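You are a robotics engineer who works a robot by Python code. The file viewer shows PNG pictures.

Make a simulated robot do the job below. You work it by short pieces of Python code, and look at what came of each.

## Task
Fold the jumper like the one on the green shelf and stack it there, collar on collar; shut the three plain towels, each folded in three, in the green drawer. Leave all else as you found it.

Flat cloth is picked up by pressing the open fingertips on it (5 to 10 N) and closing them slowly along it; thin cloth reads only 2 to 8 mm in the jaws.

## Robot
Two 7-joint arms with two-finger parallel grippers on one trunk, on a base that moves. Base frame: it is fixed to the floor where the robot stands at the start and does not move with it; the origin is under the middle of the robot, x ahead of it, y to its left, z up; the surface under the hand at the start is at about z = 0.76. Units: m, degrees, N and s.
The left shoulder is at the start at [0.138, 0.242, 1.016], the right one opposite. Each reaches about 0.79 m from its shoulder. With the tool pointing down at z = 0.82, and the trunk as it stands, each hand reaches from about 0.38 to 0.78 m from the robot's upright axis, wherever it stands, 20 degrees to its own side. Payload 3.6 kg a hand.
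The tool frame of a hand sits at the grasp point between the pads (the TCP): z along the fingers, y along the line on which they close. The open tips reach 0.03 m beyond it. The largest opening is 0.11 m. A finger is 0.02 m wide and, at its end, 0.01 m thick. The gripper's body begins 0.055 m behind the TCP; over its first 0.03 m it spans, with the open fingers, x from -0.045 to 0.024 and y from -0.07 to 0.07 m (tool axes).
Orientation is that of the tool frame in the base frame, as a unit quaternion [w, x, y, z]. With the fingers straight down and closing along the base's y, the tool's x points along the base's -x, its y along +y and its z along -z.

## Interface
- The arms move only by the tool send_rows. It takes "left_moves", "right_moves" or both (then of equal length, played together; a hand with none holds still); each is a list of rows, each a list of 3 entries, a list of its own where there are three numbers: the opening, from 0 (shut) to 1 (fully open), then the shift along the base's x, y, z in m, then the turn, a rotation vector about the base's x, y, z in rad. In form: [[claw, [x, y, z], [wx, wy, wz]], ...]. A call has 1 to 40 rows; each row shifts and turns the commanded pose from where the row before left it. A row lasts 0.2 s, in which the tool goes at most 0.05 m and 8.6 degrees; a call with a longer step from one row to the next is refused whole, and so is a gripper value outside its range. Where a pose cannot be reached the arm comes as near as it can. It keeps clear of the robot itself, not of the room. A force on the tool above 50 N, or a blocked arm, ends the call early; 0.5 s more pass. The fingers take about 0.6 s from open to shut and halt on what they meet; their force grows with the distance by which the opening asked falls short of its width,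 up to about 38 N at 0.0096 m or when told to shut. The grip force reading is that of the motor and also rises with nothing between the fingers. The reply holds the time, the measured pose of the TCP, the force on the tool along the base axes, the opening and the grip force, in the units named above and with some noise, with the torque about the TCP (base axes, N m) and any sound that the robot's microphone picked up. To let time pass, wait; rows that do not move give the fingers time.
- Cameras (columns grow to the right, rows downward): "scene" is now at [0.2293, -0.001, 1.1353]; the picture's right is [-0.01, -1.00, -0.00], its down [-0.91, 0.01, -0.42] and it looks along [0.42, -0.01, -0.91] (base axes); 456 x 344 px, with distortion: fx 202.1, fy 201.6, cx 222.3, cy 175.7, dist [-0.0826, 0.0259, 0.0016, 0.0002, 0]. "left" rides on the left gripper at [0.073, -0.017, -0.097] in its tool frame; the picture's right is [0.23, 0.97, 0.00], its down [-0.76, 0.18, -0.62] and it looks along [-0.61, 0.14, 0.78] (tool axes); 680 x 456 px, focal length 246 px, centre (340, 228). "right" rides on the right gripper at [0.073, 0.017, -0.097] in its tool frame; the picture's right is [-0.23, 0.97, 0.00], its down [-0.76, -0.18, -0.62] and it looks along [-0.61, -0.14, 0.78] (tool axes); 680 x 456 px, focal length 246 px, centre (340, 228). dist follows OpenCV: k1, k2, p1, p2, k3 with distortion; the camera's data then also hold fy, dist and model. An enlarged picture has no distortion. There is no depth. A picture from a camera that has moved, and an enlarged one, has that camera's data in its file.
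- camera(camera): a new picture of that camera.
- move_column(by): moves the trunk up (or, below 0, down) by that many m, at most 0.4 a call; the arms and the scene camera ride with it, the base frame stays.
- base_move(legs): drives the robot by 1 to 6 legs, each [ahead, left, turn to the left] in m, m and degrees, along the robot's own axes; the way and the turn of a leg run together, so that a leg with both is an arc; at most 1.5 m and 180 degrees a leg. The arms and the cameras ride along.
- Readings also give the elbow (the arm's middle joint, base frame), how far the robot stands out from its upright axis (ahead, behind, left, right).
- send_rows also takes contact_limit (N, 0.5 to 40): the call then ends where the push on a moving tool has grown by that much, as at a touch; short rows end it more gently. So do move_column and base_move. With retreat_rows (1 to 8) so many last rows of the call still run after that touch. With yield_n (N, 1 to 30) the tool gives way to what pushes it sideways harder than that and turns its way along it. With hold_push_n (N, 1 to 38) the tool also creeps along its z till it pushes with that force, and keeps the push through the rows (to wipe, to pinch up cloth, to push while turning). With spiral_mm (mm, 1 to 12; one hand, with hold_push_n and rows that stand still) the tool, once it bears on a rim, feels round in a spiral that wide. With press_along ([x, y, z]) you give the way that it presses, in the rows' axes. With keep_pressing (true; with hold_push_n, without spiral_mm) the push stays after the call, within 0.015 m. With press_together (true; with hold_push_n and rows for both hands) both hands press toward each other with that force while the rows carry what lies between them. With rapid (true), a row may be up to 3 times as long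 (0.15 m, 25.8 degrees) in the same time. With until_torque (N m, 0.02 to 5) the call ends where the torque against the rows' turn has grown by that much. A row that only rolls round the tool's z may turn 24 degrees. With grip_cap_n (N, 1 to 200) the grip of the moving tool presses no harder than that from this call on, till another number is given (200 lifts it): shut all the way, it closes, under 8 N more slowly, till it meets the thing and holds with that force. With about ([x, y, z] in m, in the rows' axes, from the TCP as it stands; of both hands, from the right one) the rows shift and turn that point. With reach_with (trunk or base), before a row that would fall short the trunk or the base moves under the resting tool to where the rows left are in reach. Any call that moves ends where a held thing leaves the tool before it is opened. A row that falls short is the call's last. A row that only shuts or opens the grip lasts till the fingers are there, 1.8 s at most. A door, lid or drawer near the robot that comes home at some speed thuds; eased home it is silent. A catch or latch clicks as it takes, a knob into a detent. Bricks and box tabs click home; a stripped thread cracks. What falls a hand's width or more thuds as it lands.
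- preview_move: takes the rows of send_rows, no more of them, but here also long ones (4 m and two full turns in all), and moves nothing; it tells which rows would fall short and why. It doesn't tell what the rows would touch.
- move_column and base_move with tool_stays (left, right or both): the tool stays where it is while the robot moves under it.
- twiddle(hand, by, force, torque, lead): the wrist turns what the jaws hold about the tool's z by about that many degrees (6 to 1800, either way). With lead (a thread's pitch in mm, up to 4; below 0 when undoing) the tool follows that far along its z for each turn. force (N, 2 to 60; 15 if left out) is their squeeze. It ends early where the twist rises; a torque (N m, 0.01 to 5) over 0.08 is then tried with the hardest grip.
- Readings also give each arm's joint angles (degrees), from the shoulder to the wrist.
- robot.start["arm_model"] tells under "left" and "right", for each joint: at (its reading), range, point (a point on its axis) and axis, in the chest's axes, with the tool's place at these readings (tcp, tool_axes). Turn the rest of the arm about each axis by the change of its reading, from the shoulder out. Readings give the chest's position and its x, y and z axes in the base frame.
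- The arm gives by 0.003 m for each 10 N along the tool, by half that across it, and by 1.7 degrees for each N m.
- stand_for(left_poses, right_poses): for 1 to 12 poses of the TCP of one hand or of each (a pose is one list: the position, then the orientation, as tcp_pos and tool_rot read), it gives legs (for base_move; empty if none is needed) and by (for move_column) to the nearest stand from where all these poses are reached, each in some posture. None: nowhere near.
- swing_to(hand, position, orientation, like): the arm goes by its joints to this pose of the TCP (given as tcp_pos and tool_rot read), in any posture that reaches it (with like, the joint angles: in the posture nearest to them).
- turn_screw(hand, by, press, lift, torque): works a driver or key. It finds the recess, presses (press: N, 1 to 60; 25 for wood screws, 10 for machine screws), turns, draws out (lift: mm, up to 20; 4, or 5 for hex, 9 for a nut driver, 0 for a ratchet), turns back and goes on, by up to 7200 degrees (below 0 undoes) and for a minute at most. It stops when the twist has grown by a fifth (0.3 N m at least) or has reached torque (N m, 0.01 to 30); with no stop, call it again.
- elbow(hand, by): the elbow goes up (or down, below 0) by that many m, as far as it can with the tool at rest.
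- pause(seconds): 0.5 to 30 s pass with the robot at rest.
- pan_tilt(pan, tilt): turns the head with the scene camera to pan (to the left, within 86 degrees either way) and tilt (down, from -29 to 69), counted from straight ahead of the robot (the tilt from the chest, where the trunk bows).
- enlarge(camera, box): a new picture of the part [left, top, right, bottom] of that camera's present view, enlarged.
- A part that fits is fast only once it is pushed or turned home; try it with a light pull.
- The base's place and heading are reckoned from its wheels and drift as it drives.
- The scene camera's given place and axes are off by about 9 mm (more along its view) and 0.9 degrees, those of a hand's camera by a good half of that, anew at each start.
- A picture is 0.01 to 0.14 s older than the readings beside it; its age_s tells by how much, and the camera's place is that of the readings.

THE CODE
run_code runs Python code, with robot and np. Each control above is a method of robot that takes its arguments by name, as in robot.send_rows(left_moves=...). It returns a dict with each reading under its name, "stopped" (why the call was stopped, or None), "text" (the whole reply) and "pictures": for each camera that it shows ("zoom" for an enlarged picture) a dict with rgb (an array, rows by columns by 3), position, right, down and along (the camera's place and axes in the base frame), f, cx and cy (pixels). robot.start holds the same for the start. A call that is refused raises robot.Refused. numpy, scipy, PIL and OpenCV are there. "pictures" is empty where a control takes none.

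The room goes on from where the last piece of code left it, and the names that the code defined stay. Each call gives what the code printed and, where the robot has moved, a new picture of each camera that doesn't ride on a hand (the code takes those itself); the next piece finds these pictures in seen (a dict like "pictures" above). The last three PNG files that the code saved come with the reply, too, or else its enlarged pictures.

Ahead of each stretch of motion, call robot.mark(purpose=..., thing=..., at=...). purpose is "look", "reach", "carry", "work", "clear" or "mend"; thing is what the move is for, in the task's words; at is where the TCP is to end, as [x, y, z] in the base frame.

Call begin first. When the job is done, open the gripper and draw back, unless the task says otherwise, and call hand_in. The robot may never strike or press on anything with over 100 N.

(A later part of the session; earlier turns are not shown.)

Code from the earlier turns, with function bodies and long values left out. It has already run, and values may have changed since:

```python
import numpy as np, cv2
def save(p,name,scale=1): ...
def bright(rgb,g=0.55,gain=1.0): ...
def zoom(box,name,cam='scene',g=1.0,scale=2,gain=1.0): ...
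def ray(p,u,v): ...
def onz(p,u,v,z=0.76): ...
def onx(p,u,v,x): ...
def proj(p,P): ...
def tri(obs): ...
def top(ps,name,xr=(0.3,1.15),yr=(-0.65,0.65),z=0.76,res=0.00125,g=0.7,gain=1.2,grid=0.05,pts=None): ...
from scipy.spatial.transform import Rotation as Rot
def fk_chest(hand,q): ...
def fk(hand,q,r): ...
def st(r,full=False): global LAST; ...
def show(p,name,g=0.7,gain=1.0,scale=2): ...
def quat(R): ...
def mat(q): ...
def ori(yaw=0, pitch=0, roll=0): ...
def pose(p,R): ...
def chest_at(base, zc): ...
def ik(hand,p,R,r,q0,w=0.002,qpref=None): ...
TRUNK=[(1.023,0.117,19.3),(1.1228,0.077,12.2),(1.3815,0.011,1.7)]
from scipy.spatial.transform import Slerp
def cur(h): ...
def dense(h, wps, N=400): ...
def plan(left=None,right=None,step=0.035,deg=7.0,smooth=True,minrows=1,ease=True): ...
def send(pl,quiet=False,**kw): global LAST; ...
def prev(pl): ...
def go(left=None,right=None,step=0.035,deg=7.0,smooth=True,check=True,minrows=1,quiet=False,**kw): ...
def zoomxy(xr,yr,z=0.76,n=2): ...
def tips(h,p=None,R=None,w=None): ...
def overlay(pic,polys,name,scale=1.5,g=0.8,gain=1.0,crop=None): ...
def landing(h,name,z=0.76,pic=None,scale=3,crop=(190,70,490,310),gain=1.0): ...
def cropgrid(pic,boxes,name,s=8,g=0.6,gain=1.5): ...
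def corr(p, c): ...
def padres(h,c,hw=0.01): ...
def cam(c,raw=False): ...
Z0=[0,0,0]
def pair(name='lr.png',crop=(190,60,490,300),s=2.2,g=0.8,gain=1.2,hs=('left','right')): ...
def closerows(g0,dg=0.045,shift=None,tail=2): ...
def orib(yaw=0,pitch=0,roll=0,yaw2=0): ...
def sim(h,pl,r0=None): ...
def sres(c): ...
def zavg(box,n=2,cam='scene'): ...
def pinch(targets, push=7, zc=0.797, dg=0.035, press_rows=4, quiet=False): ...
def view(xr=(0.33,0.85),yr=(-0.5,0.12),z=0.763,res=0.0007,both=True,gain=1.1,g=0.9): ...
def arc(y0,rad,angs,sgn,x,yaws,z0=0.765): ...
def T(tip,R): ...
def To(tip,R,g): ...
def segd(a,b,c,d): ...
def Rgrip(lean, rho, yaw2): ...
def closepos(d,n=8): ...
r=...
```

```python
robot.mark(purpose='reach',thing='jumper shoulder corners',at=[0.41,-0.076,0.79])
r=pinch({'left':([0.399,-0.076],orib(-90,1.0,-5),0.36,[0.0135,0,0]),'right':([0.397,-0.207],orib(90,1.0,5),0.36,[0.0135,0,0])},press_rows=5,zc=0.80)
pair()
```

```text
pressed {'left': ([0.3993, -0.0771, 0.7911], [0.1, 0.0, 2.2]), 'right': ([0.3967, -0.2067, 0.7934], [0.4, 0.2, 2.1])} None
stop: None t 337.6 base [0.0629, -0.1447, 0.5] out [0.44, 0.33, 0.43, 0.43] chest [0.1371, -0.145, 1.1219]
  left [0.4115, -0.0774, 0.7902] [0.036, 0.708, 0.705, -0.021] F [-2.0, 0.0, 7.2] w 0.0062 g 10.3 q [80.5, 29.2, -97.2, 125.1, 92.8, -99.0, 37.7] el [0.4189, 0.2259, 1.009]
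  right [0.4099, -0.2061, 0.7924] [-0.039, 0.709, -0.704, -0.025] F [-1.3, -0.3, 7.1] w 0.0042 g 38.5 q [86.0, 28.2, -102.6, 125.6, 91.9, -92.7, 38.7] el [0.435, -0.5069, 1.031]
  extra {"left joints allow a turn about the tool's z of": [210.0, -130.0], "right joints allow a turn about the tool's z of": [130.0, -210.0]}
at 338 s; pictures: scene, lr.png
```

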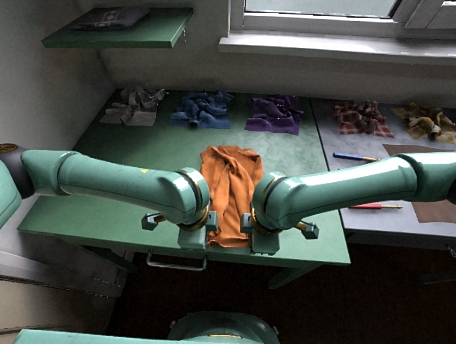

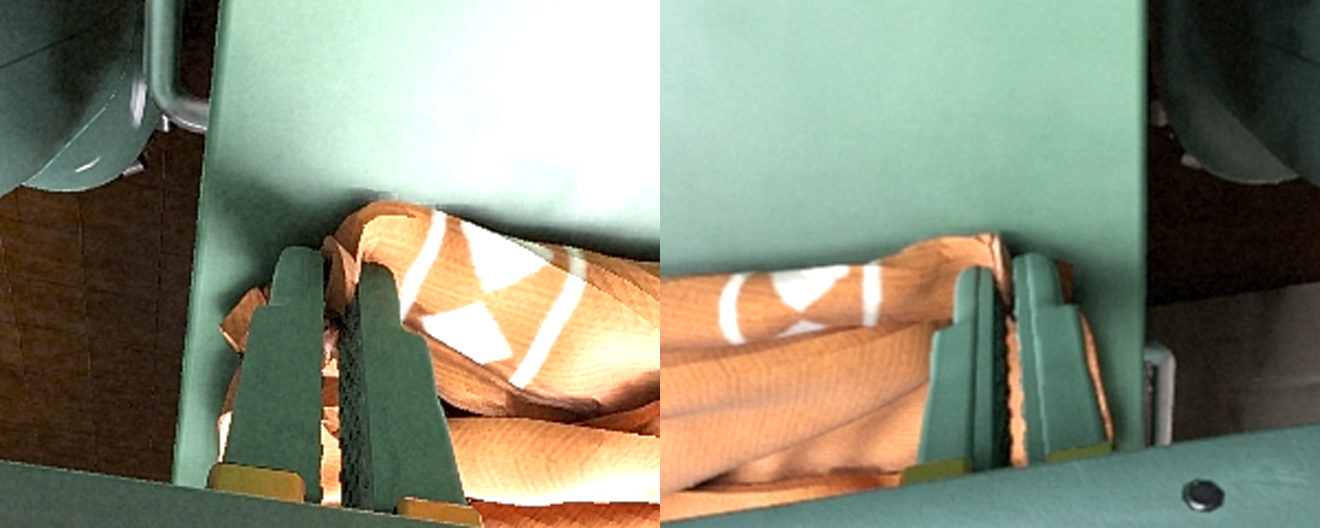

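```python
robot.mark(purpose='work',thing='jumper (fold in half)',at=[0.69,-0.072,0.81])
def LR(x,z,p,yl,yr,ro=5,g=0):
    return To([x,yl,z],orib(-90,p,-ro),g),To([x,yr,z],orib(90,p,ro),g)
W=[LR(0.414,0.795,1,-0.079,-0.204),LR(0.445,0.85,0,-0.077,-0.206),LR(0.505,0.882,-2,-0.075,-0.208)]
r=go(left=[w[0] for w in W],right=[w[1] for w in W],step=0.025)
pair(crop=(100,20,580,400),s=1.4)
view((0.33,0.8),(-0.36,0.08),0.765,0.001,True)
```

```text
8 rows: every row is in reach
stop: None t 339.6 base [0.0629, -0.1446, 0.5] out [0.51, 0.33, 0.42, 0.43] chest [0.1379, -0.145, 1.1218]
  left [0.5083, -0.072, 0.9103] [0.019, 0.706, 0.707, -0.047] F [0.1, -0.8, 0.1] w 0.0059 g 9.9 q [97.7, 29.1, -88.0, 110.4, 122.0, -104.4, 23.6] el [0.4401, 0.2251, 1.0961]
  right [0.5062, -0.2108, 0.9107] [0.019, -0.705, 0.707, 0.046] F [-0.1, 0.9, 0.0] w 0.0042 g 38.0 q [102.0, 28.9, -93.0, 111.0, 121.7, -98.8, 22.8] el [0.447, -0.5099, 1.1149]
  extra {"left joints allow a turn about the tool's z of": [230.0, -190.0], "right joints allow a turn about the tool's z of": [190.0, -230.0]}
at 340 s; pictures: scene, lr.png, z1.png, t.png
```

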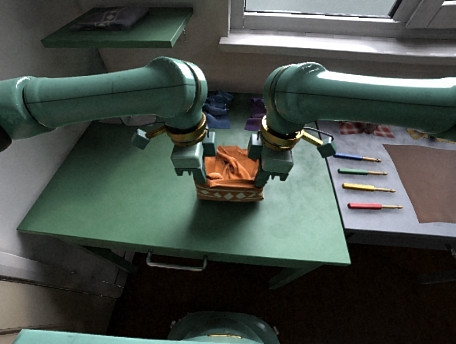

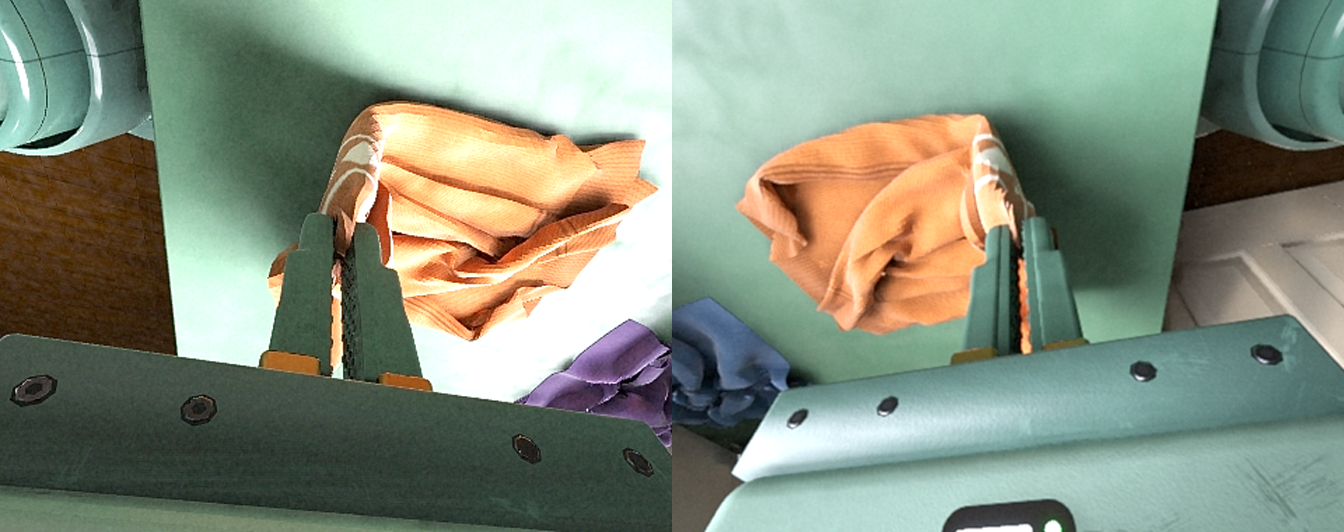

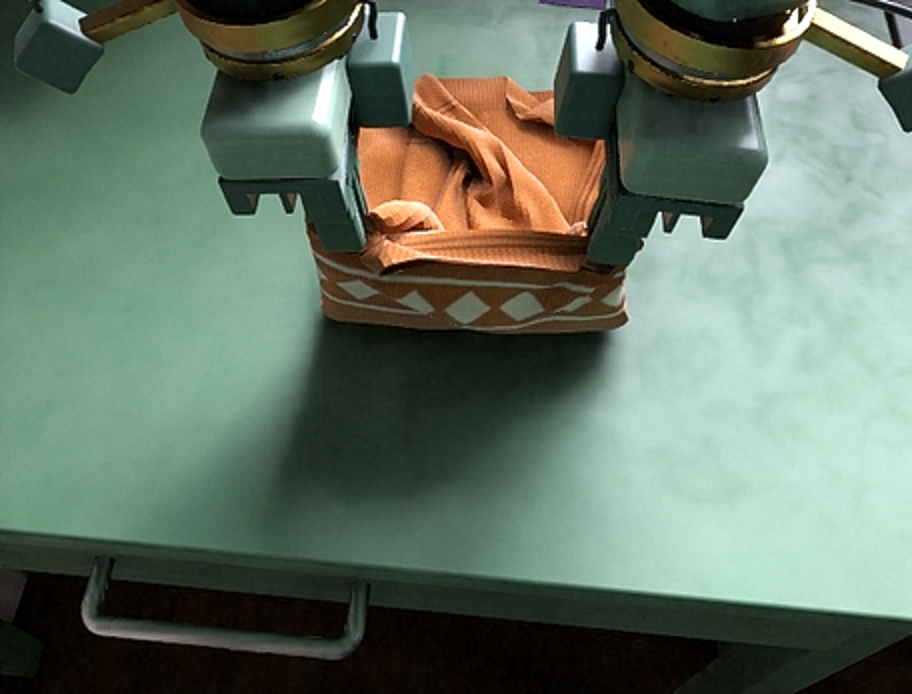

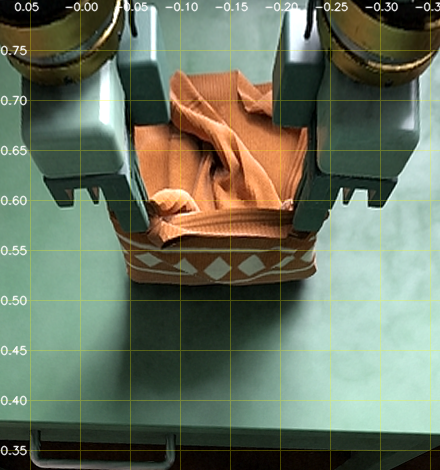

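```python
r=robot.base_move(legs=[[0.09,0,0]]); st(r)
W=[LR(0.64,0.85,-12,-0.073,-0.210),LR(0.668,0.805,-22,-0.072,-0.211),LR(0.677,0.783,-25,-0.072,-0.211)]
r=go(left=[w[0] for w in W],right=[w[1] for w in W],step=0.02,grip_cap_n=200)
pair(crop=(100,20,580,400),s=1.4)
view((0.45,0.85),(-0.36,0.08),0.775,0.001,True)
```

```text
stop: None t 341.7 base [0.151, -0.1459, 0.4] out [0.51, 0.31, 0.42, 0.43] chest [0.2278, -0.1449, 1.1219]
  left [0.5977, -0.0715, 0.9106] [0.019, 0.706, 0.707, -0.046] F [0.0, -0.6, 0.0] w 0.0059 g 9.6 q [97.6, 29.1, -88.0, 110.5, 121.9, -104.3, 23.7] el [0.5299, 0.226, 1.0958]
  right [0.5971, -0.2103, 0.9101] [0.019, -0.705, 0.707, 0.045] F [-0.3, 0.8, 0.1] w 0.0042 g 38.2 q [101.9, 28.8, -93.1, 110.9, 121.6, -98.8, 22.7] el [0.538, -0.5089, 1.115]
9 rows: every row is in reach
stop: None t 344.1 base [0.1508, -0.1459, 0.4] out [0.67, 0.31, 0.33, 0.34] chest [0.2281, -0.1449, 1.1218]
  left [0.69, -0.0704, 0.8098] [-0.12, 0.697, 0.683, -0.183] F [0.7, -1.0, 1.4] w 0.0042 g 37.9 q [86.8, 9.6, -88.0, 53.6, 137.9, -117.0, -8.4] el [0.5469, 0.1228, 1.036]
  right [0.6889, -0.2133, 0.81] [0.121, 0.696, -0.684, -0.183] F [0.0, 1.7, 1.0] w 0.0042 g 37.7 q [88.9, 10.4, -92.7, 54.9, 140.3, -113.2, -9.5] el [0.5529, -0.412, 1.044]
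  extra {"left joints allow a turn about the tool's z of": [190.0, -200.0], "right joints allow a turn about the tool's z of": [200.0, -190.0]}
at 344 s; pictures: scene, lr.png, z1.png, t.png
```

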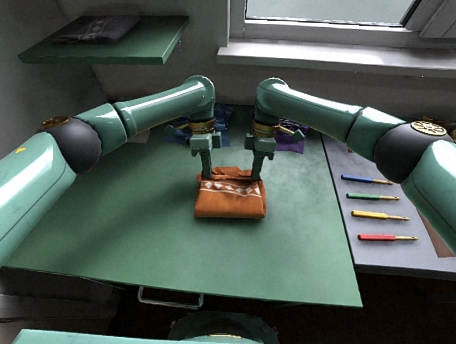

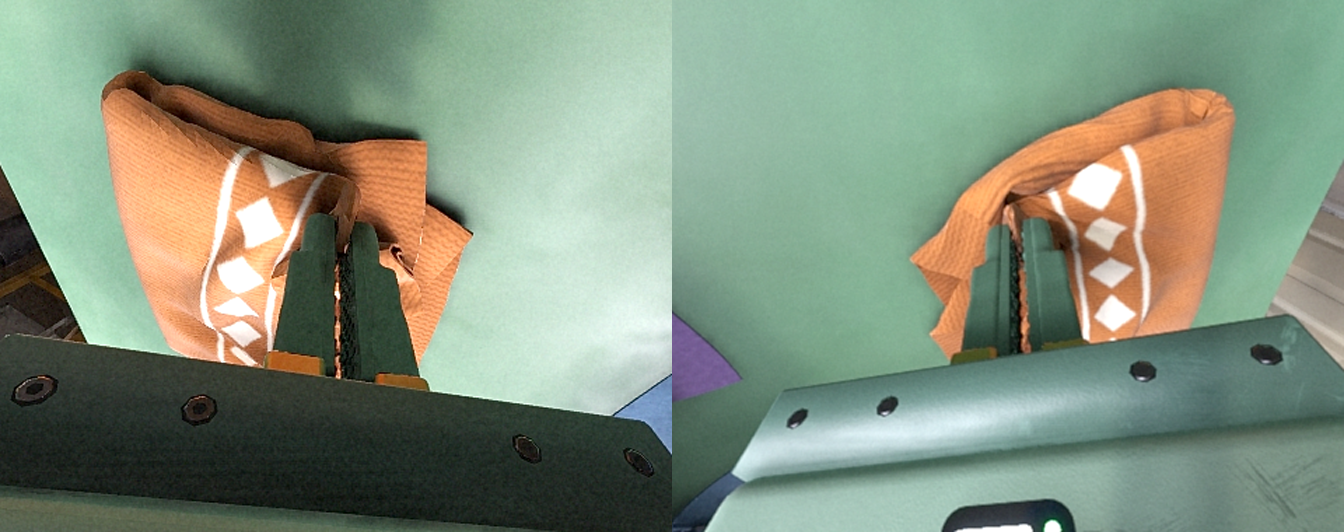

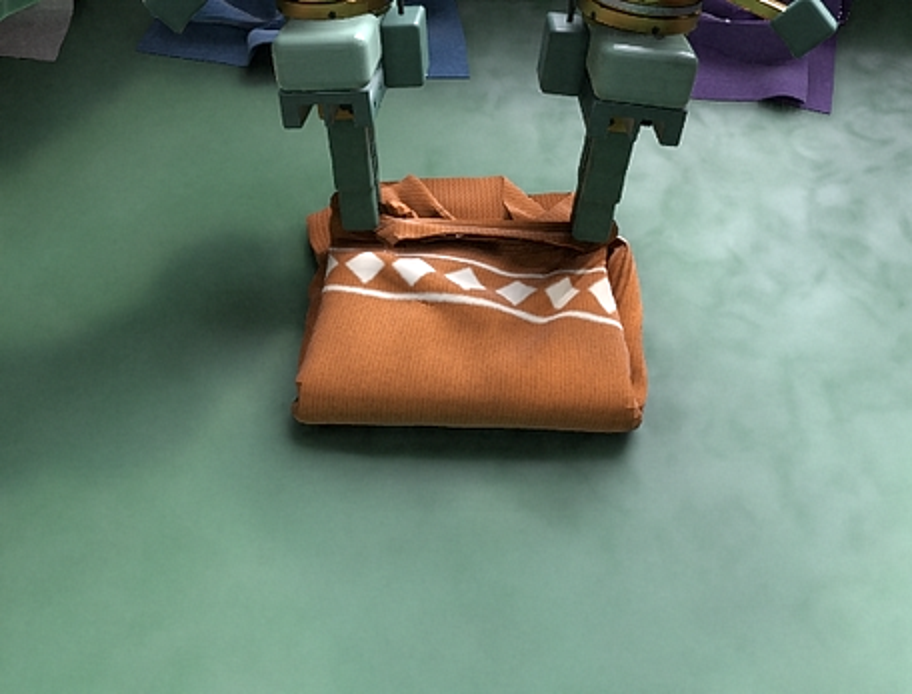

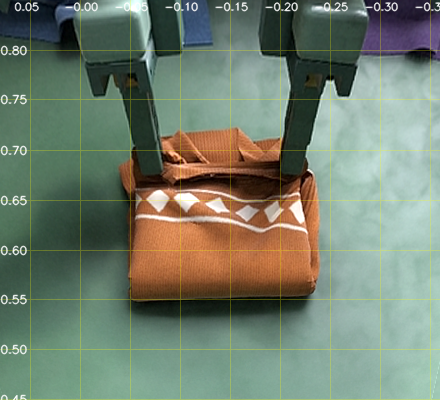

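```python
robot.mark(purpose='clear',thing='jumper',at=[0.73,-0.07,0.88])
W=[LR(0.680,0.788,-24,-0.072,-0.211,g=0.19)]
r=go(left=[w[0] for w in W],right=[w[1] for w in W],step=0.02,minrows=3,quiet=True,check=False)
W=[LR(0.715,0.795,-17,-0.071,-0.212,g=0.2),LR(0.735,0.812,-10,-0.069,-0.214,g=0.2),LR(0.73,0.86,-3,-0.05,-0.235,g=0.3)]
r=go(left=[w[0] for w in W],right=[w[1] for w in W],step=0.015)
pair(crop=(100,20,580,400),s=1.4)
view((0.48,0.8),(-0.32,0.04),0.778,0.0007,True)
```

```text
9 rows: every row is in reach
stop: None t 347.2 base [0.1508, -0.1459, 0.4] out [0.64, 0.31, 0.39, 0.4] chest [0.2283, -0.145, 1.1217]
  left [0.7312, -0.0481, 0.8897] [0.012, 0.706, 0.706, -0.047] F [0.3, 0.2, -0.1] w 0.033 g 0.1 q [94.8, 20.6, -85.1, 74.6, 121.9, -107.0, -2.8] el [0.5452, 0.1821, 1.0809]
  right [0.7316, -0.2379, 0.8897] [-0.012, 0.708, -0.705, -0.046] F [0.2, 0.2, 0.2] w 0.033 g 0.0 q [97.7, 21.5, -89.9, 75.6, 123.3, -102.8, -3.8] el [0.5498, -0.471, 1.094]
  extra {"left joints allow a turn about the tool's z of": [180.0, -210.0], "right joints allow a turn about the tool's z of": [210.0, -180.0]}
at 347 s; pictures: scene, lr.png, z1.png, t.png
```

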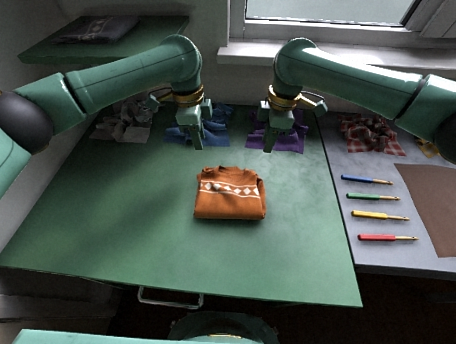

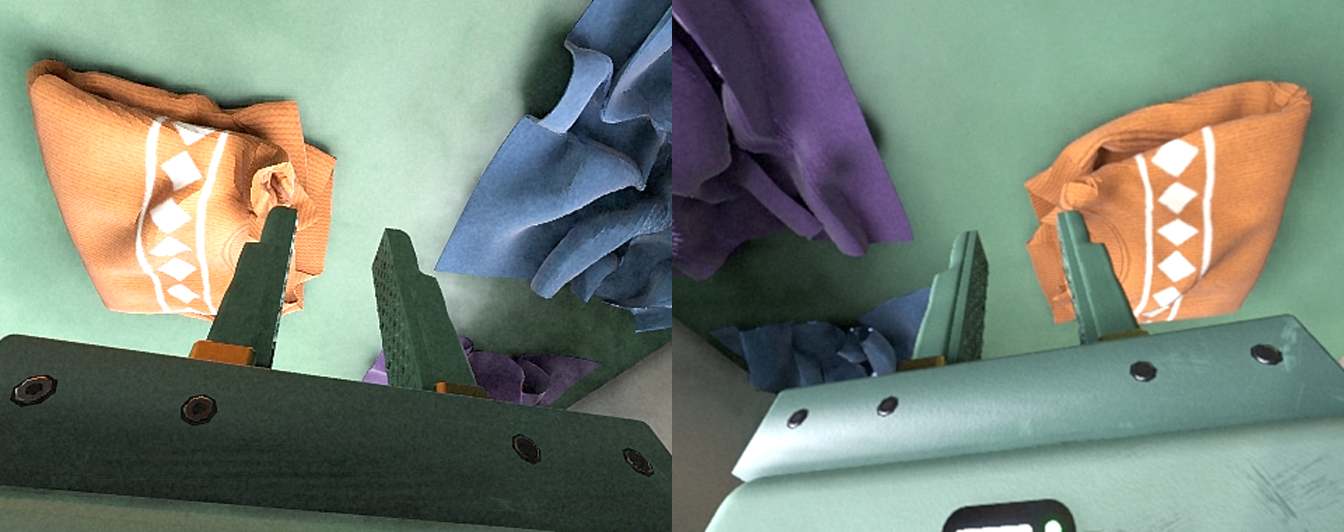

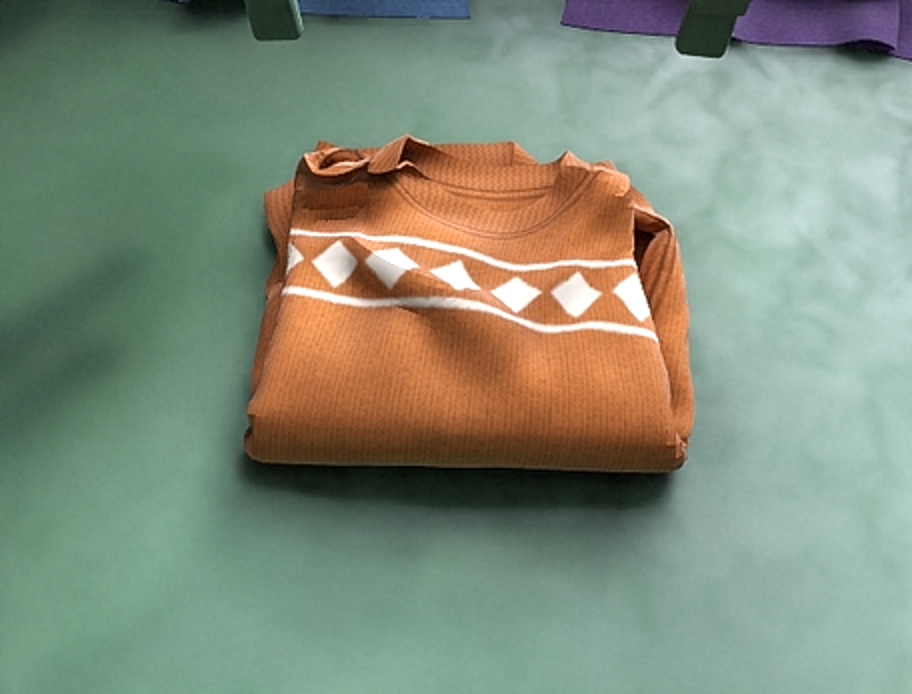

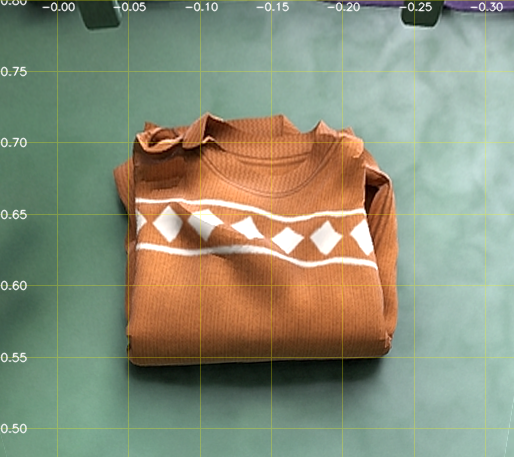

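```python
print(TRUNK)
print(robot.start['arm_model']['left'])
Z=zoomxy((0.8,1.08),(0.05,0.38),1.08); show(Z,'z1.png',0.7,1.6)
```

```text
[(1.023, 0.117, 19.3), (1.1228, 0.077, 12.2), (1.3815, 0.011, 1.7)]
{'at': [126.35, 24.58, -122.29, 143.81, 100.3, -74.24, 138.04], 'range': [[-66.0, 170.0], [-23.0, 147.0], [-147.0, 147.0], [2.0, 144.0], [-164.0, 164.0], [-164.0, 164.0], [-172.0, 172.0]], 'point': [[0.0192, 0.1738, 0.0001], [0.0192, 0.2418, 0.0001], [0.0878, 0.2807, 0.0506], [0.2651, 0.3492, 0.1619], [0.2701, 0.2655, 0.1138], [0.2237, 0.1108, 0.003], [0.2415, 0.1112, -0.0491]], 'axis': [[0.0, -1.0, 0.0001], [-0.5933, 0.0001, 0.805], [-0.732, -0.416, -0.5395], [0.3226, 0.4858, -0.8124], [0.2365, 0.7897, 0.5661], [-0.7125, 0.639, 0.2898], [-0.3233, -0.0069, 0.9463]], 'slides': [False, False, False, False, False, False, False], 'tcp': [0.2852, 0.1121, -0.1768], 'tool_axes': [[-0.9463, -0.0024, -0.3234], [-0.0045, 1.0, 0.0058], [0.3233, 0.0069, -0.9463]]}
at 347 s; pictures: z1.png
```

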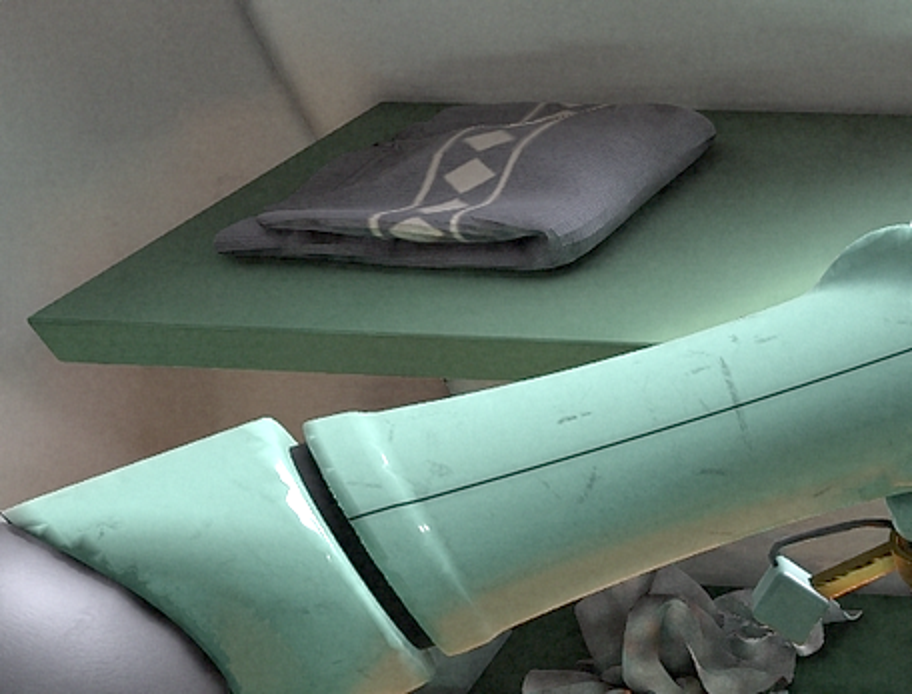

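```python
np.set_printoptions(precision=3,suppress=True,linewidth=170)
def chain(h,poses,q0,verbose=True,nsub=6):
    # poses: list of (tcp,R,base,zc)
    q=np.array(q0,float); out=[]; pp=poses[0]
    for k,P in enumerate(poses):
        for s in (np.linspace(0,1,nsub+1)[1:] if k else [1.0]):
            p=pp[0]*(1-s)+P[0]*s; R=Slerp([0,1],Rot.from_matrix([pp[1],P[1]]))(s).as_matrix()
            b=np.array(pp[2])*(1-s)+np.array(P[2])*s; zc=pp[3]*(1-s)+P[3]*s
            q,e,a,pts=ik(h,p,R,chest_at(b,zc),q)
        if verbose: print(h,k,'q',q.round(0),'err %.3f %.1f'%(e,a),'el',pts[3].round(3),'wr',pts[5].round(3))
        out.append((q,e,pts)); pp=P
    return out
B0=(0.151,-0.146,0.4); B1=(0.05,-0.146,0.4); B2=(-0.2,-0.146,0.4); B3=(0.2,-0.02,10)
pl_,Rl_,_=cur('left'); pr_,Rr_,_=cur('right')
def tp(tip,R): return np.array(tip,float)-0.03*R[:,2]
RL=orib(-90,90,0,0); RR=orib(90,90,0,25)
Lp=[(pl_,Rl_,B0,1.122),(np.array([0.63,-0.143,0.8]),orib(-90),B1,1.122),(np.array([0.53,-0.145,0.8]),orib(-45),B1,1.122),(np.array([0.43,-0.145,0.8]),orib(0),B1,1.122),
    (np.array([0.42,-0.12,0.86]),orib(-20,10),B1,1.122),(np.array([0.2,-0.12,0.86]),orib(-20,10),B2,1.122),(tp([0.33,-0.095,0.77],RL),RL,B2,1.122),(tp([0.372,-0.095,0.77],RL),RL,B2,1.122),
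    (tp([0.45,-0.05,0.95],RL),RL,B2,1.122),(tp([0.5,-0.02,1.15],RL),RL,B2,1.25),(tp([0.96,0.275,1.2],RL),RL,B3,1.25),(tp([0.93,0.275,1.1],orib(-90,62,0,-3)),orib(-90,62,0,-3),B3,1.25)]
oL=chain('left',Lp,LAST['left_joint angles'])
Rp=[(pr_,Rr_,B0,1.122),(np.array([0.55,-0.4,0.9]),orib(90,20),B1,1.122),(np.array([0.5,-0.4,0.9]),orib(90,30),B1,1.122),(np.array([0.5,-0.4,0.9]),orib(90,30),B1,1.122),
    (np.array([0.5,-0.4,0.9]),orib(90,30),B1,1.122),(np.array([0.25,-0.4,0.9]),orib(90,30),B2,1.122),(tp([0.33,-0.22,0.77],RR),RR,B2,1.122),(tp([0.372,-0.19,0.77],RR),RR,B2,1.122),
    (tp([0.45,-0.145,0.95],RR),RR,B2,1.122),(tp([0.5,-0.115,1.15],RR),RR,B2,1.25),(tp([0.96,0.18,1.2],RR),RR,B3,1.25),(tp([0.93,0.18,1.1],orib(90,62,0,22)),orib(90,62,0,22),B3,1.25)]
oR=chain('right',Rp,LAST['right_joint angles'])
```

```text
left 0 q [  95.   21.  -85.   74.  122. -107.   -3.] err 0.000 0.0 el [0.545 0.181 1.081] wr [ 0.741 -0.032  1.079]
left 1 q [ 87.   1. -90.  56. 107. -98.  -4.] err 0.000 0.0 el [0.446 0.076 1.037] wr [ 0.63  -0.143  0.99 ]
left 2 q [  91.   10. -100.   88.  107.  -93.   62.] err 0.000 0.0 el [0.45  0.126 1.054] wr [ 0.53  -0.145  0.99 ]
left 3 q [  96.   11. -108.  109.  103.  -88.  126.] err 0.000 0.0 el [0.453 0.13  1.076] wr [ 0.43  -0.145  0.99 ]
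left 4 q [ 105.   15. -107.  124.  102.  -94.  120.] err 0.000 0.0 el [0.453 0.151 1.125] wr [ 0.387 -0.12   1.047]
left 5 q [ 104.   16. -106.  119.  102.  -93.  113.] err 0.000 0.0 el [0.202 0.158 1.121] wr [ 0.167 -0.12   1.047]
left 6 q [  85.   -4. -147.   94.   49. -143.  111.] err 0.000 0.0 el [0.183 0.063 1.001] wr [ 0.11  -0.095  0.77 ]
left 7 q [  86.   -4. -147.   88.   40. -129.  102.] err 0.000 0.0 el [0.187 0.064 1.01 ] wr [ 0.152 -0.095  0.77 ]
left 8 q [ 120.    5. -146.  107.   40. -109.   91.] err 0.000 0.0 el [0.199 0.112 1.188] wr [ 0.23 -0.05  0.95]
left 9 q [ 122.   10. -147.   96.   30.  -82.   78.] err 0.000 0.0 el [0.152 0.135 1.359] wr [ 0.28 -0.02  1.15]
left 10 q [ 120.   14. -147.   71.    0.  -45.   75.] err 0.000 0.0 el [0.497 0.341 1.343] wr [0.74  0.275 1.2  ]
left 11 q [ 120.   16. -147.   72.   32.  -18.   30.] err 0.000 0.0 el [0.493 0.35  1.346] wr [0.736 0.285 1.203]
right 0 q [  98.   21.  -90.   75.  123. -103.   -4.] err 0.000 0.0 el [ 0.55  -0.47   1.094] wr [ 0.741 -0.253  1.079]
right 1 q [ 95.  60. -89. 123.  94. -94.   3.] err 0.000 0.0 el [ 0.328 -0.642  1.096] wr [ 0.485 -0.4    1.079]
right 2 q [ 91.  68. -91. 140.  78. -93.  14.] err 0.000 0.0 el [ 0.29  -0.665  1.09 ] wr [ 0.405 -0.4    1.065]
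right 3 q [ 91.  68. -91. 140.  78. -93.  14.] err 0.000 0.0 el [ 0.29  -0.665  1.09 ] wr [ 0.405 -0.4    1.065]
right 4 q [ 91.  68. -91. 140.  78. -93.  14.] err 0.000 0.0 el [ 0.29  -0.665  1.09 ] wr [ 0.405 -0.4    1.065]
right 5 q [ 91.  68. -91. 140.  78. -93.  14.] err 0.000 0.0 el [ 0.04  -0.665  1.09 ] wr [ 0.155 -0.4    1.065]
right 6 q [  58.   37. -107.  101.  -45.  -74.   54.] err 0.000 0.0 el [ 0.085 -0.551  0.928] wr [ 0.131 -0.313  0.77 ]
right 7 q [  61.   30. -105.   93.  -42.  -70.   53.] err 0.000 0.0 el [ 0.108 -0.518  0.926] wr [ 0.173 -0.283  0.77 ]
right 8 q [ 83.  28. -98. 103. -12. -64.  32.] err 0.000 0.0 el [ 0.17  -0.507  1.019] wr [ 0.251 -0.238  0.95 ]
right 9 q [ 90.  19. -98.  85.  -4. -51.  29.] err 0.000 0.0 el [ 0.167 -0.459  1.206] wr [ 0.301 -0.208  1.15 ]
right 10 q [ 95.  -2. -97.  51.   6. -44.  23.] err 0.000 0.0 el [ 0.603 -0.154  1.233] wr [0.761 0.087 1.2  ]
right 11 q [ 96.  -5. -98.  49.  51. -52.  -6.] err 0.000 0.0 el [ 0.598 -0.137  1.236] wr [0.75  0.107 1.203]
at 347 s; pictures: none, as the robot has not moved
```

```python
robot.mark(purpose='reach',thing='folded jumper',at=[0.63,-0.143,0.80])
r=robot.base_move(legs=[[-0.10,0,0]]); st(r)
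r=go(left=[([0.631,-0.125,0.865],orib(-90,0,-1),0.68),([0.63,-0.143,0.818],orib(-90),0.72)],
     right=[([0.58,-0.33,0.89],orib(90,12,5),0.4),([0.52,-0.38,0.89],orib(90,25,5),0.5)],step=0.03)
landing('left','l.png',z=0.78,crop=(150,40,530,340),scale=2)
view((0.48,0.8),(-0.32,0.04),0.778,0.0007,True)
```

```text
stop: None t 348.6 base [0.0475, -0.1442, 0.7] out [0.64, 0.33, 0.39, 0.4] chest [0.1251, -0.1451, 1.1219]
  left [0.6277, -0.0478, 0.8907] [0.012, 0.706, 0.706, -0.047] F [0.1, 0.1, 0.3] w 0.033 g 0.1 q [94.9, 20.5, -85.1, 74.6, 122.1, -107.1, -2.7] el [0.4421, 0.181, 1.082]
  right [0.6278, -0.2377, 0.8907] [-0.012, 0.708, -0.705, -0.046] F [-0.2, 0.1, 0.4] w 0.033 g 0.2 q [97.8, 21.5, -89.9, 75.7, 123.5, -102.9, -3.7] el [0.4471, -0.471, 1.0951]
8 rows: every row is in reach
stop: None t 350.8 base [0.0479, -0.1442, 0.7] out [0.64, 0.33, 0.3, 0.57] chest [0.1261, -0.1453, 1.1218]
  left [0.6312, -0.1431, 0.8176] [-0.001, 0.708, 0.706, -0.002] F [0.3, 0.1, 0.4] w 0.079 g 0.1 q [88.9, 1.4, -88.8, 57.2, 109.7, -100.7, -3.3] el [0.4482, 0.0782, 1.0462]
  right [0.5208, -0.3805, 0.8898] [0.183, -0.682, 0.697, -0.122] F [0.2, 0.3, 0.4] w 0.056 g 0.1 q [90.1, 64.0, -88.6, 132.1, 82.8, -87.6, 9.7] el [0.309, -0.6531, 1.0838]
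  extra {"left joints allow a turn about the tool's z of": [170.0, -200.0], "right joints allow a turn about the tool's z of": [160.0, -180.0]}
at 351 s; pictures: scene, l.png, z1.png, t.png
```

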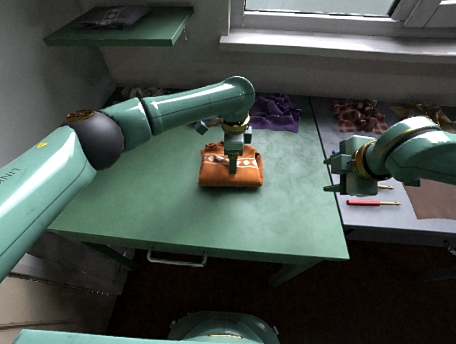

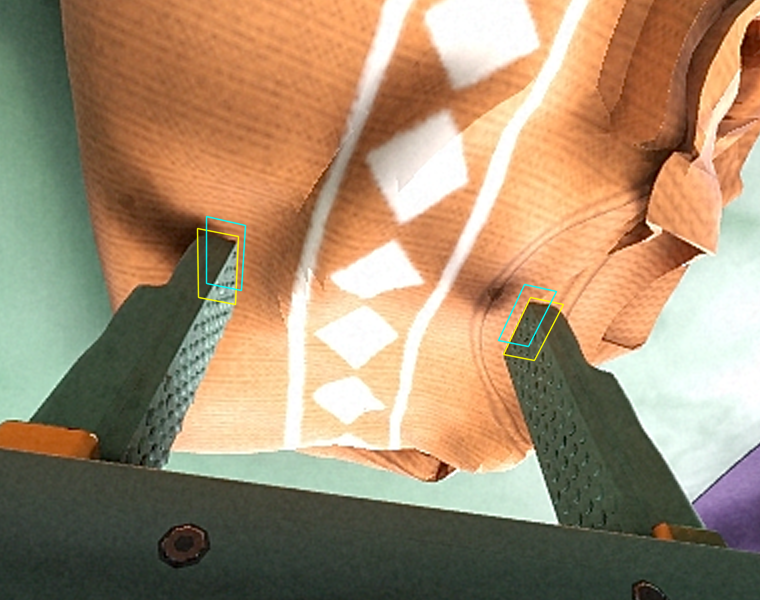

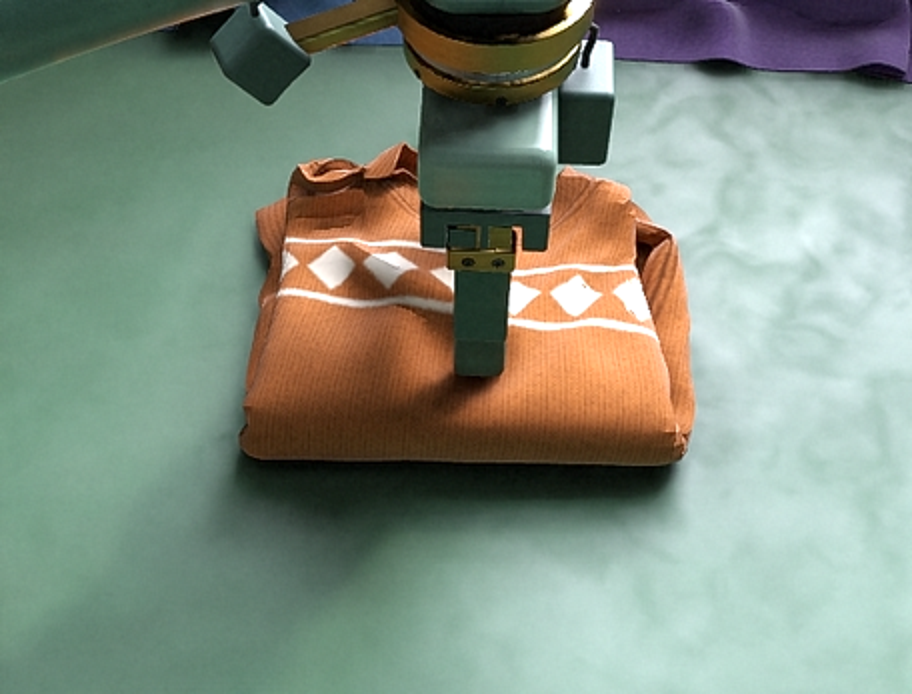

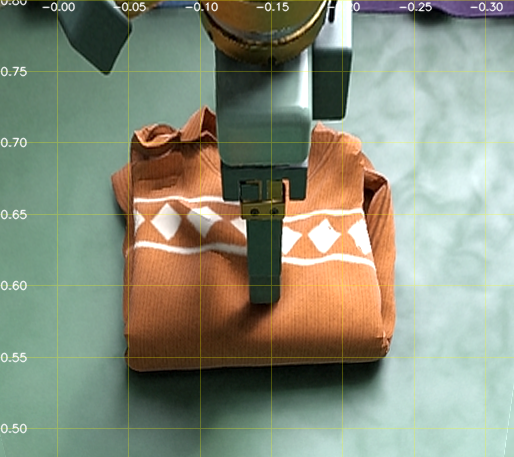

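```python
robot.mark(purpose='carry',thing='folded jumper (turn collar to the left, slide to the table edge)',at=[0.43,-0.15,0.795])
r=go(left=[([0.631,-0.142,0.80],orib(-90),0.72)],step=0.01,check=False,quiet=True)
r=send({'left_moves':[[0.72,Z0,Z0]]*4},hold_push_n=7)
p,Rc,g=cur('left')
pl=plan(left=[([0.55,-0.146,p[2]],orib(-38),0.72),([0.47,-0.15,p[2]],orib(-1),0.72)],step=0.012,deg=5.5)
for row in pl['left_moves']: row[0]=0.72; row[1][2]=0.0
r=send(pl,hold_push_n=7)
view((0.3,0.66),(-0.33,0.03),0.775,0.0007,True)
```

```text
stop: None t 352.8 base [0.0479, -0.1442, 0.7] out [0.64, 0.33, 0.3, 0.57] chest [0.1259, -0.1452, 1.1218]
  left [0.6313, -0.1424, 0.7965] [0.001, 0.705, 0.709, 0.0] F [0.3, 0.5, 3.7] w 0.079 g 0.1 q [86.7, 0.8, -89.1, 55.4, 106.8, -98.1, -4.8] el [0.4439, 0.0749, 1.0351]
  right [0.5207, -0.3803, 0.8899] [0.183, -0.682, 0.697, -0.122] F [0.1, 0.3, 0.4] w 0.056 g 0.0 q [90.1, 63.9, -88.6, 132.0, 82.9, -87.7, 9.6] el [0.309, -0.6531, 1.0838]
  extra {'left_mean force': [0.52, 0.28, 2.4], 'right_mean force': [0.21, 0.3, 0.42], "left joints allow a turn about the tool's z of": [170.0, -180.0]}
stop: None t 356.9 base [0.0479, -0.1442, 0.7] out [0.52, 0.33, 0.32, 0.57] chest [0.126, -0.1451, 1.1218]
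  left [0.4703, -0.1501, 0.7946] [0.003, 0.01, 1.0, 0.001] F [2.7, 0.4, 6.3] w 0.079 g 0.2 q [93.8, 10.3, -105.3, 100.2, 104.6, -89.6, 117.4] el [0.45, 0.1269, 1.064]
  right [0.5208, -0.3802, 0.8899] [0.183, -0.682, 0.697, -0.122] F [0.3, 0.3, 0.4] w 0.056 g 0.0 q [90.1, 63.9, -88.6, 132.0, 83.0, -87.7, 9.6] el [0.309, -0.6531, 1.0838]
  extra {"left joints allow a turn about the tool's z of": [290.0, -60.0]}
at 357 s; pictures: scene, z1.png, t.png
```

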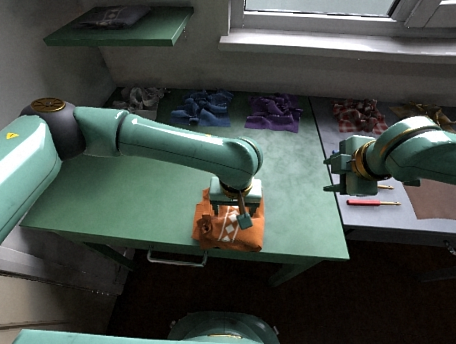

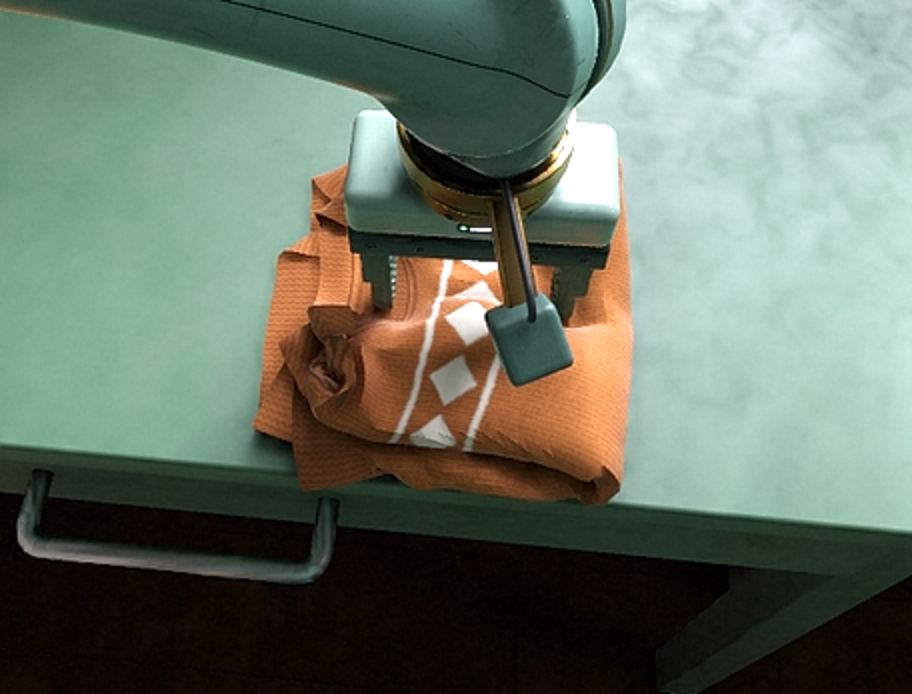

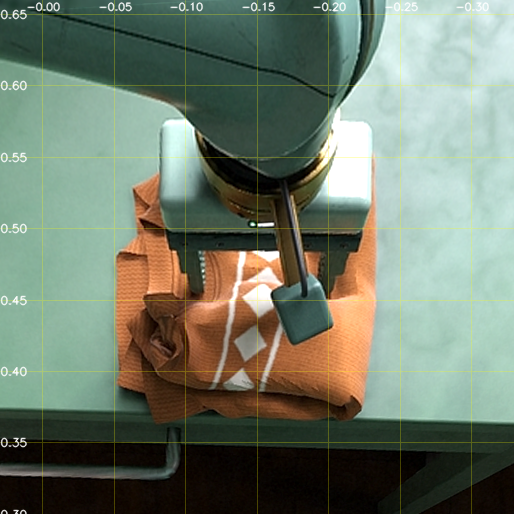

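```python
r=send({'left_moves':[[0.72,[d,0,0],Z0] for d in (-0.006,-0.011,-0.011,-0.011,-0.006)]},hold_push_n=7)
view((0.27,0.6),(-0.33,0.03),0.765,0.0007,True)
show(cam('right'),'r.png',0.8,1.2,1.5)
```

```text
stop: None t 358.6 base [0.0479, -0.1442, 0.7] out [0.52, 0.33, 0.33, 0.57] chest [0.126, -0.1452, 1.1218]
  left [0.4257, -0.1501, 0.7943] [0.002, 0.01, 1.0, 0.001] F [2.9, -0.3, 7.0] w 0.079 g 0.0 q [94.5, 10.0, -107.7, 108.8, 102.3, -89.2, 126.5] el [0.451, 0.126, 1.067]
  right [0.5208, -0.3803, 0.8899] [0.183, -0.682, 0.697, -0.122] F [0.2, 0.3, 0.5] w 0.056 g 0.0 q [90.1, 63.9, -88.6, 132.0, 83.0, -87.7, 9.6] el [0.309, -0.6531, 1.0838]
  extra {"left joints allow a turn about the tool's z of": [300.0, -50.0]}
at 359 s; pictures: scene, z1.png, t.png, r.png
```

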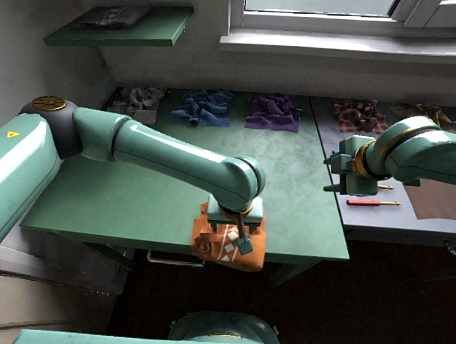

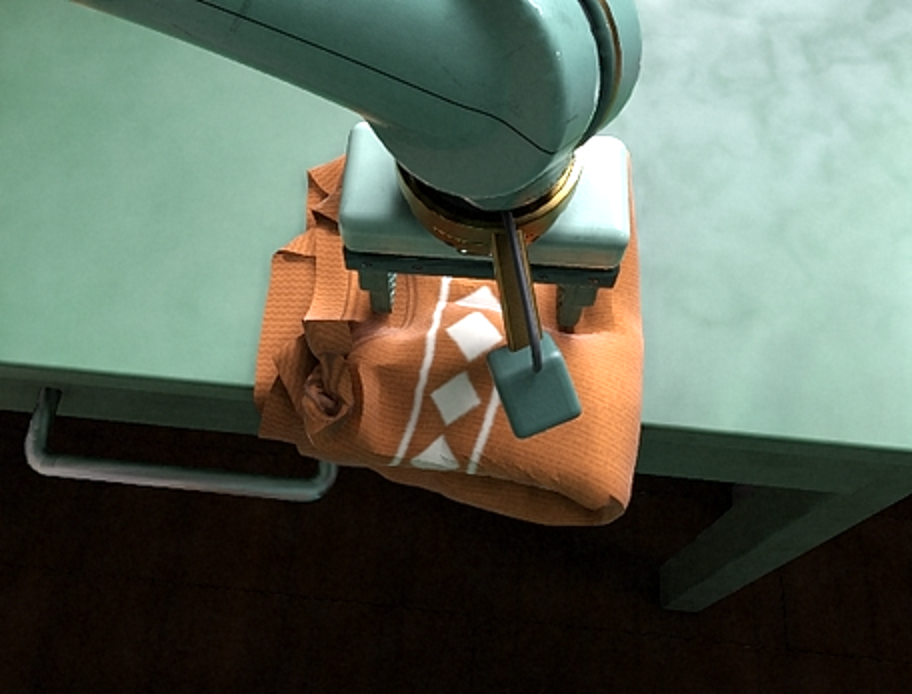

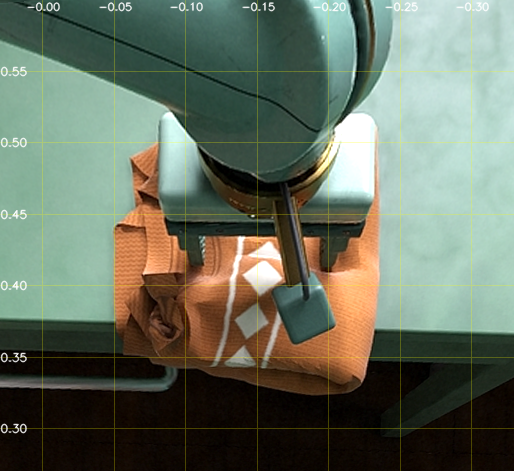

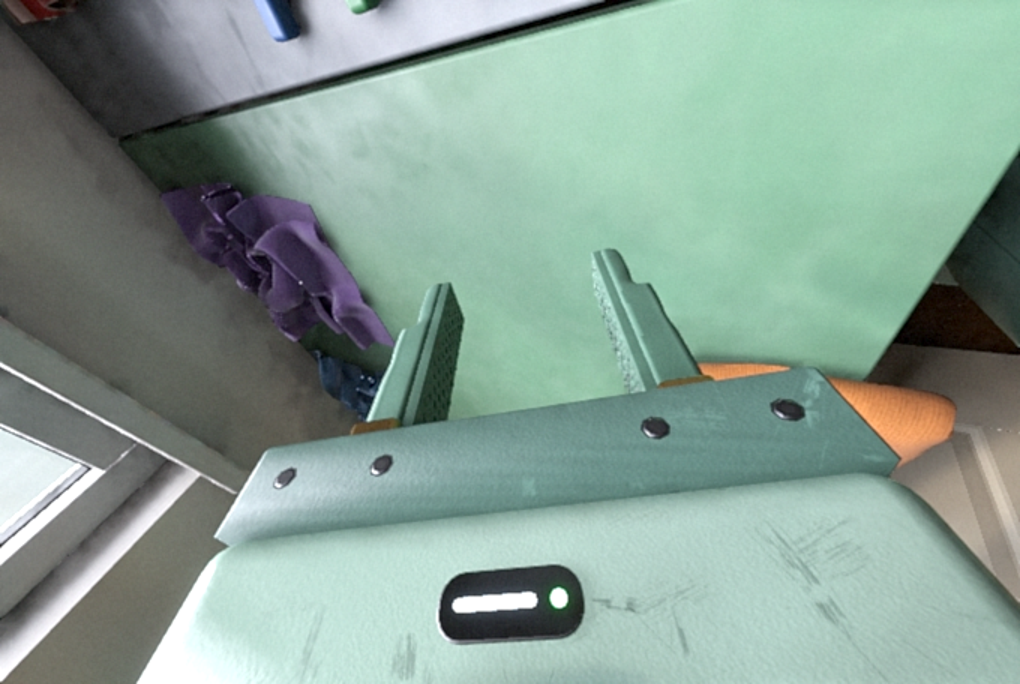

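```python
robot.mark(purpose='clear',thing='folded jumper',at=[0.43,-0.13,0.88])
r=go(left=[([0.426,-0.15,0.83],orib(0),0.72),([0.43,-0.125,0.885],orib(-18,8),0.85)],step=0.025,quiet=True)
robot.mark(purpose='reach',thing='folded jumper (near side, both hands)',at=[0.27,-0.09,0.765])
r=robot.base_move(legs=[[-0.25,0,0]]); st(r)
view((0.27,0.6),(-0.33,0.03),0.765,0.0007,True)
RL=orib(-90,90,0,0); RR=orib(90,90,0,22)
pl=plan(left=[([0.22,-0.09,0.84],orib(-60,48),1.0),To([0.295,-0.085,0.765],RL,1.0)],right=[([0.26,-0.33,0.83],orib(90,60,0,10),0.8),To([0.295,-0.235,0.775],RR,0.85)],step=0.03,deg=7.5)
prev(pl)
for h in ['left','right']:
    o=sim(h,pl)
    for q,e,pts in o[::3]+o[-1:]: print(h,q.round(0),round(e,4),pts[3],pts[5])
```

```text
6 rows: every row is in reach
stop: None t 363.1 base [-0.203, -0.146, 0.5] out [0.52, 0.33, 0.36, 0.57] chest [-0.126, -0.1462, 1.122]
  left [0.1763, -0.1255, 0.883] [0.066, 0.154, 0.986, 0.011] F [0.1, 0.2, -0.2] w 0.0941 g 0.0 q [106.9, 15.0, -103.4, 121.6, 108.7, -95.2, 118.3] el [0.1991, 0.1519, 1.1359]
  right [0.2693, -0.3804, 0.89] [0.184, -0.683, 0.697, -0.122] F [-0.3, 0.5, 0.0] w 0.056 g 0.1 q [90.1, 63.9, -88.6, 132.0, 83.0, -87.7, 9.7] el [0.0589, -0.6531, 1.0841]
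16 rows: every row is in reach
left [ 107.   15. -104.  122.  107.  -96.  118.] 0.0 [0.198 0.151 1.138] [ 0.145 -0.125  1.069]
left [ 108.   13. -111.  128.   93. -104.  116.] 0.0 [0.2   0.141 1.138] [ 0.113 -0.117  1.04 ]
left [ 106.   10. -121.  131.   77. -111.  114.] 0.0 [0.202 0.131 1.125] [ 0.087 -0.1    0.994]
left [ 102.    4. -132.  127.   67. -126.  118.] 0.0 [0.203 0.101 1.097] [ 0.07  -0.095  0.93 ]
left [  93.   -2. -142.  114.   65. -146.  124.] 0.0 [0.194 0.073 1.043] [ 0.065 -0.094  0.845]
left [  82.   -2. -147.   98.   55. -156.  120.] 0.0 [0.174 0.073 0.986] [ 0.075 -0.085  0.765]
left [  82.   -2. -147.   98.   55. -156.  120.] 0.0 [0.174 0.073 0.986] [ 0.075 -0.085  0.765]
right [ 89.  64. -89. 133.  79. -86.  10.] 0.0 [ 0.056 -0.654  1.081] [ 0.181 -0.394  1.055]
right [ 79.  64. -92. 138.  51. -83.  17.] 0.0 [ 0.049 -0.653  1.054] [ 0.141 -0.383  1.008]
right [ 70.  60. -96. 138.  23. -84.  24.] 0.0 [ 0.049 -0.642  1.019] [ 0.109 -0.367  0.953]
right [  62.   55. -100.  132.   -4.  -81.   31.] 0.0 [ 0.049 -0.626  0.985] [ 0.09  -0.354  0.893]
right [  57.   48. -104.  121.  -27.  -79.   41.] 0.0 [ 0.055 -0.599  0.951] [ 0.085 -0.338  0.83 ]
right [  54.   40. -106.  108.  -43.  -81.   51.] 0.0 [ 0.064 -0.565  0.922] [ 0.091 -0.317  0.775]
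right [  54.   40. -106.  108.  -43.  -81.   51.] 0.0 [ 0.064 -0.565  0.922] [ 0.091 -0.317  0.775]
at 363 s; pictures: scene, z1.png, t.png
```

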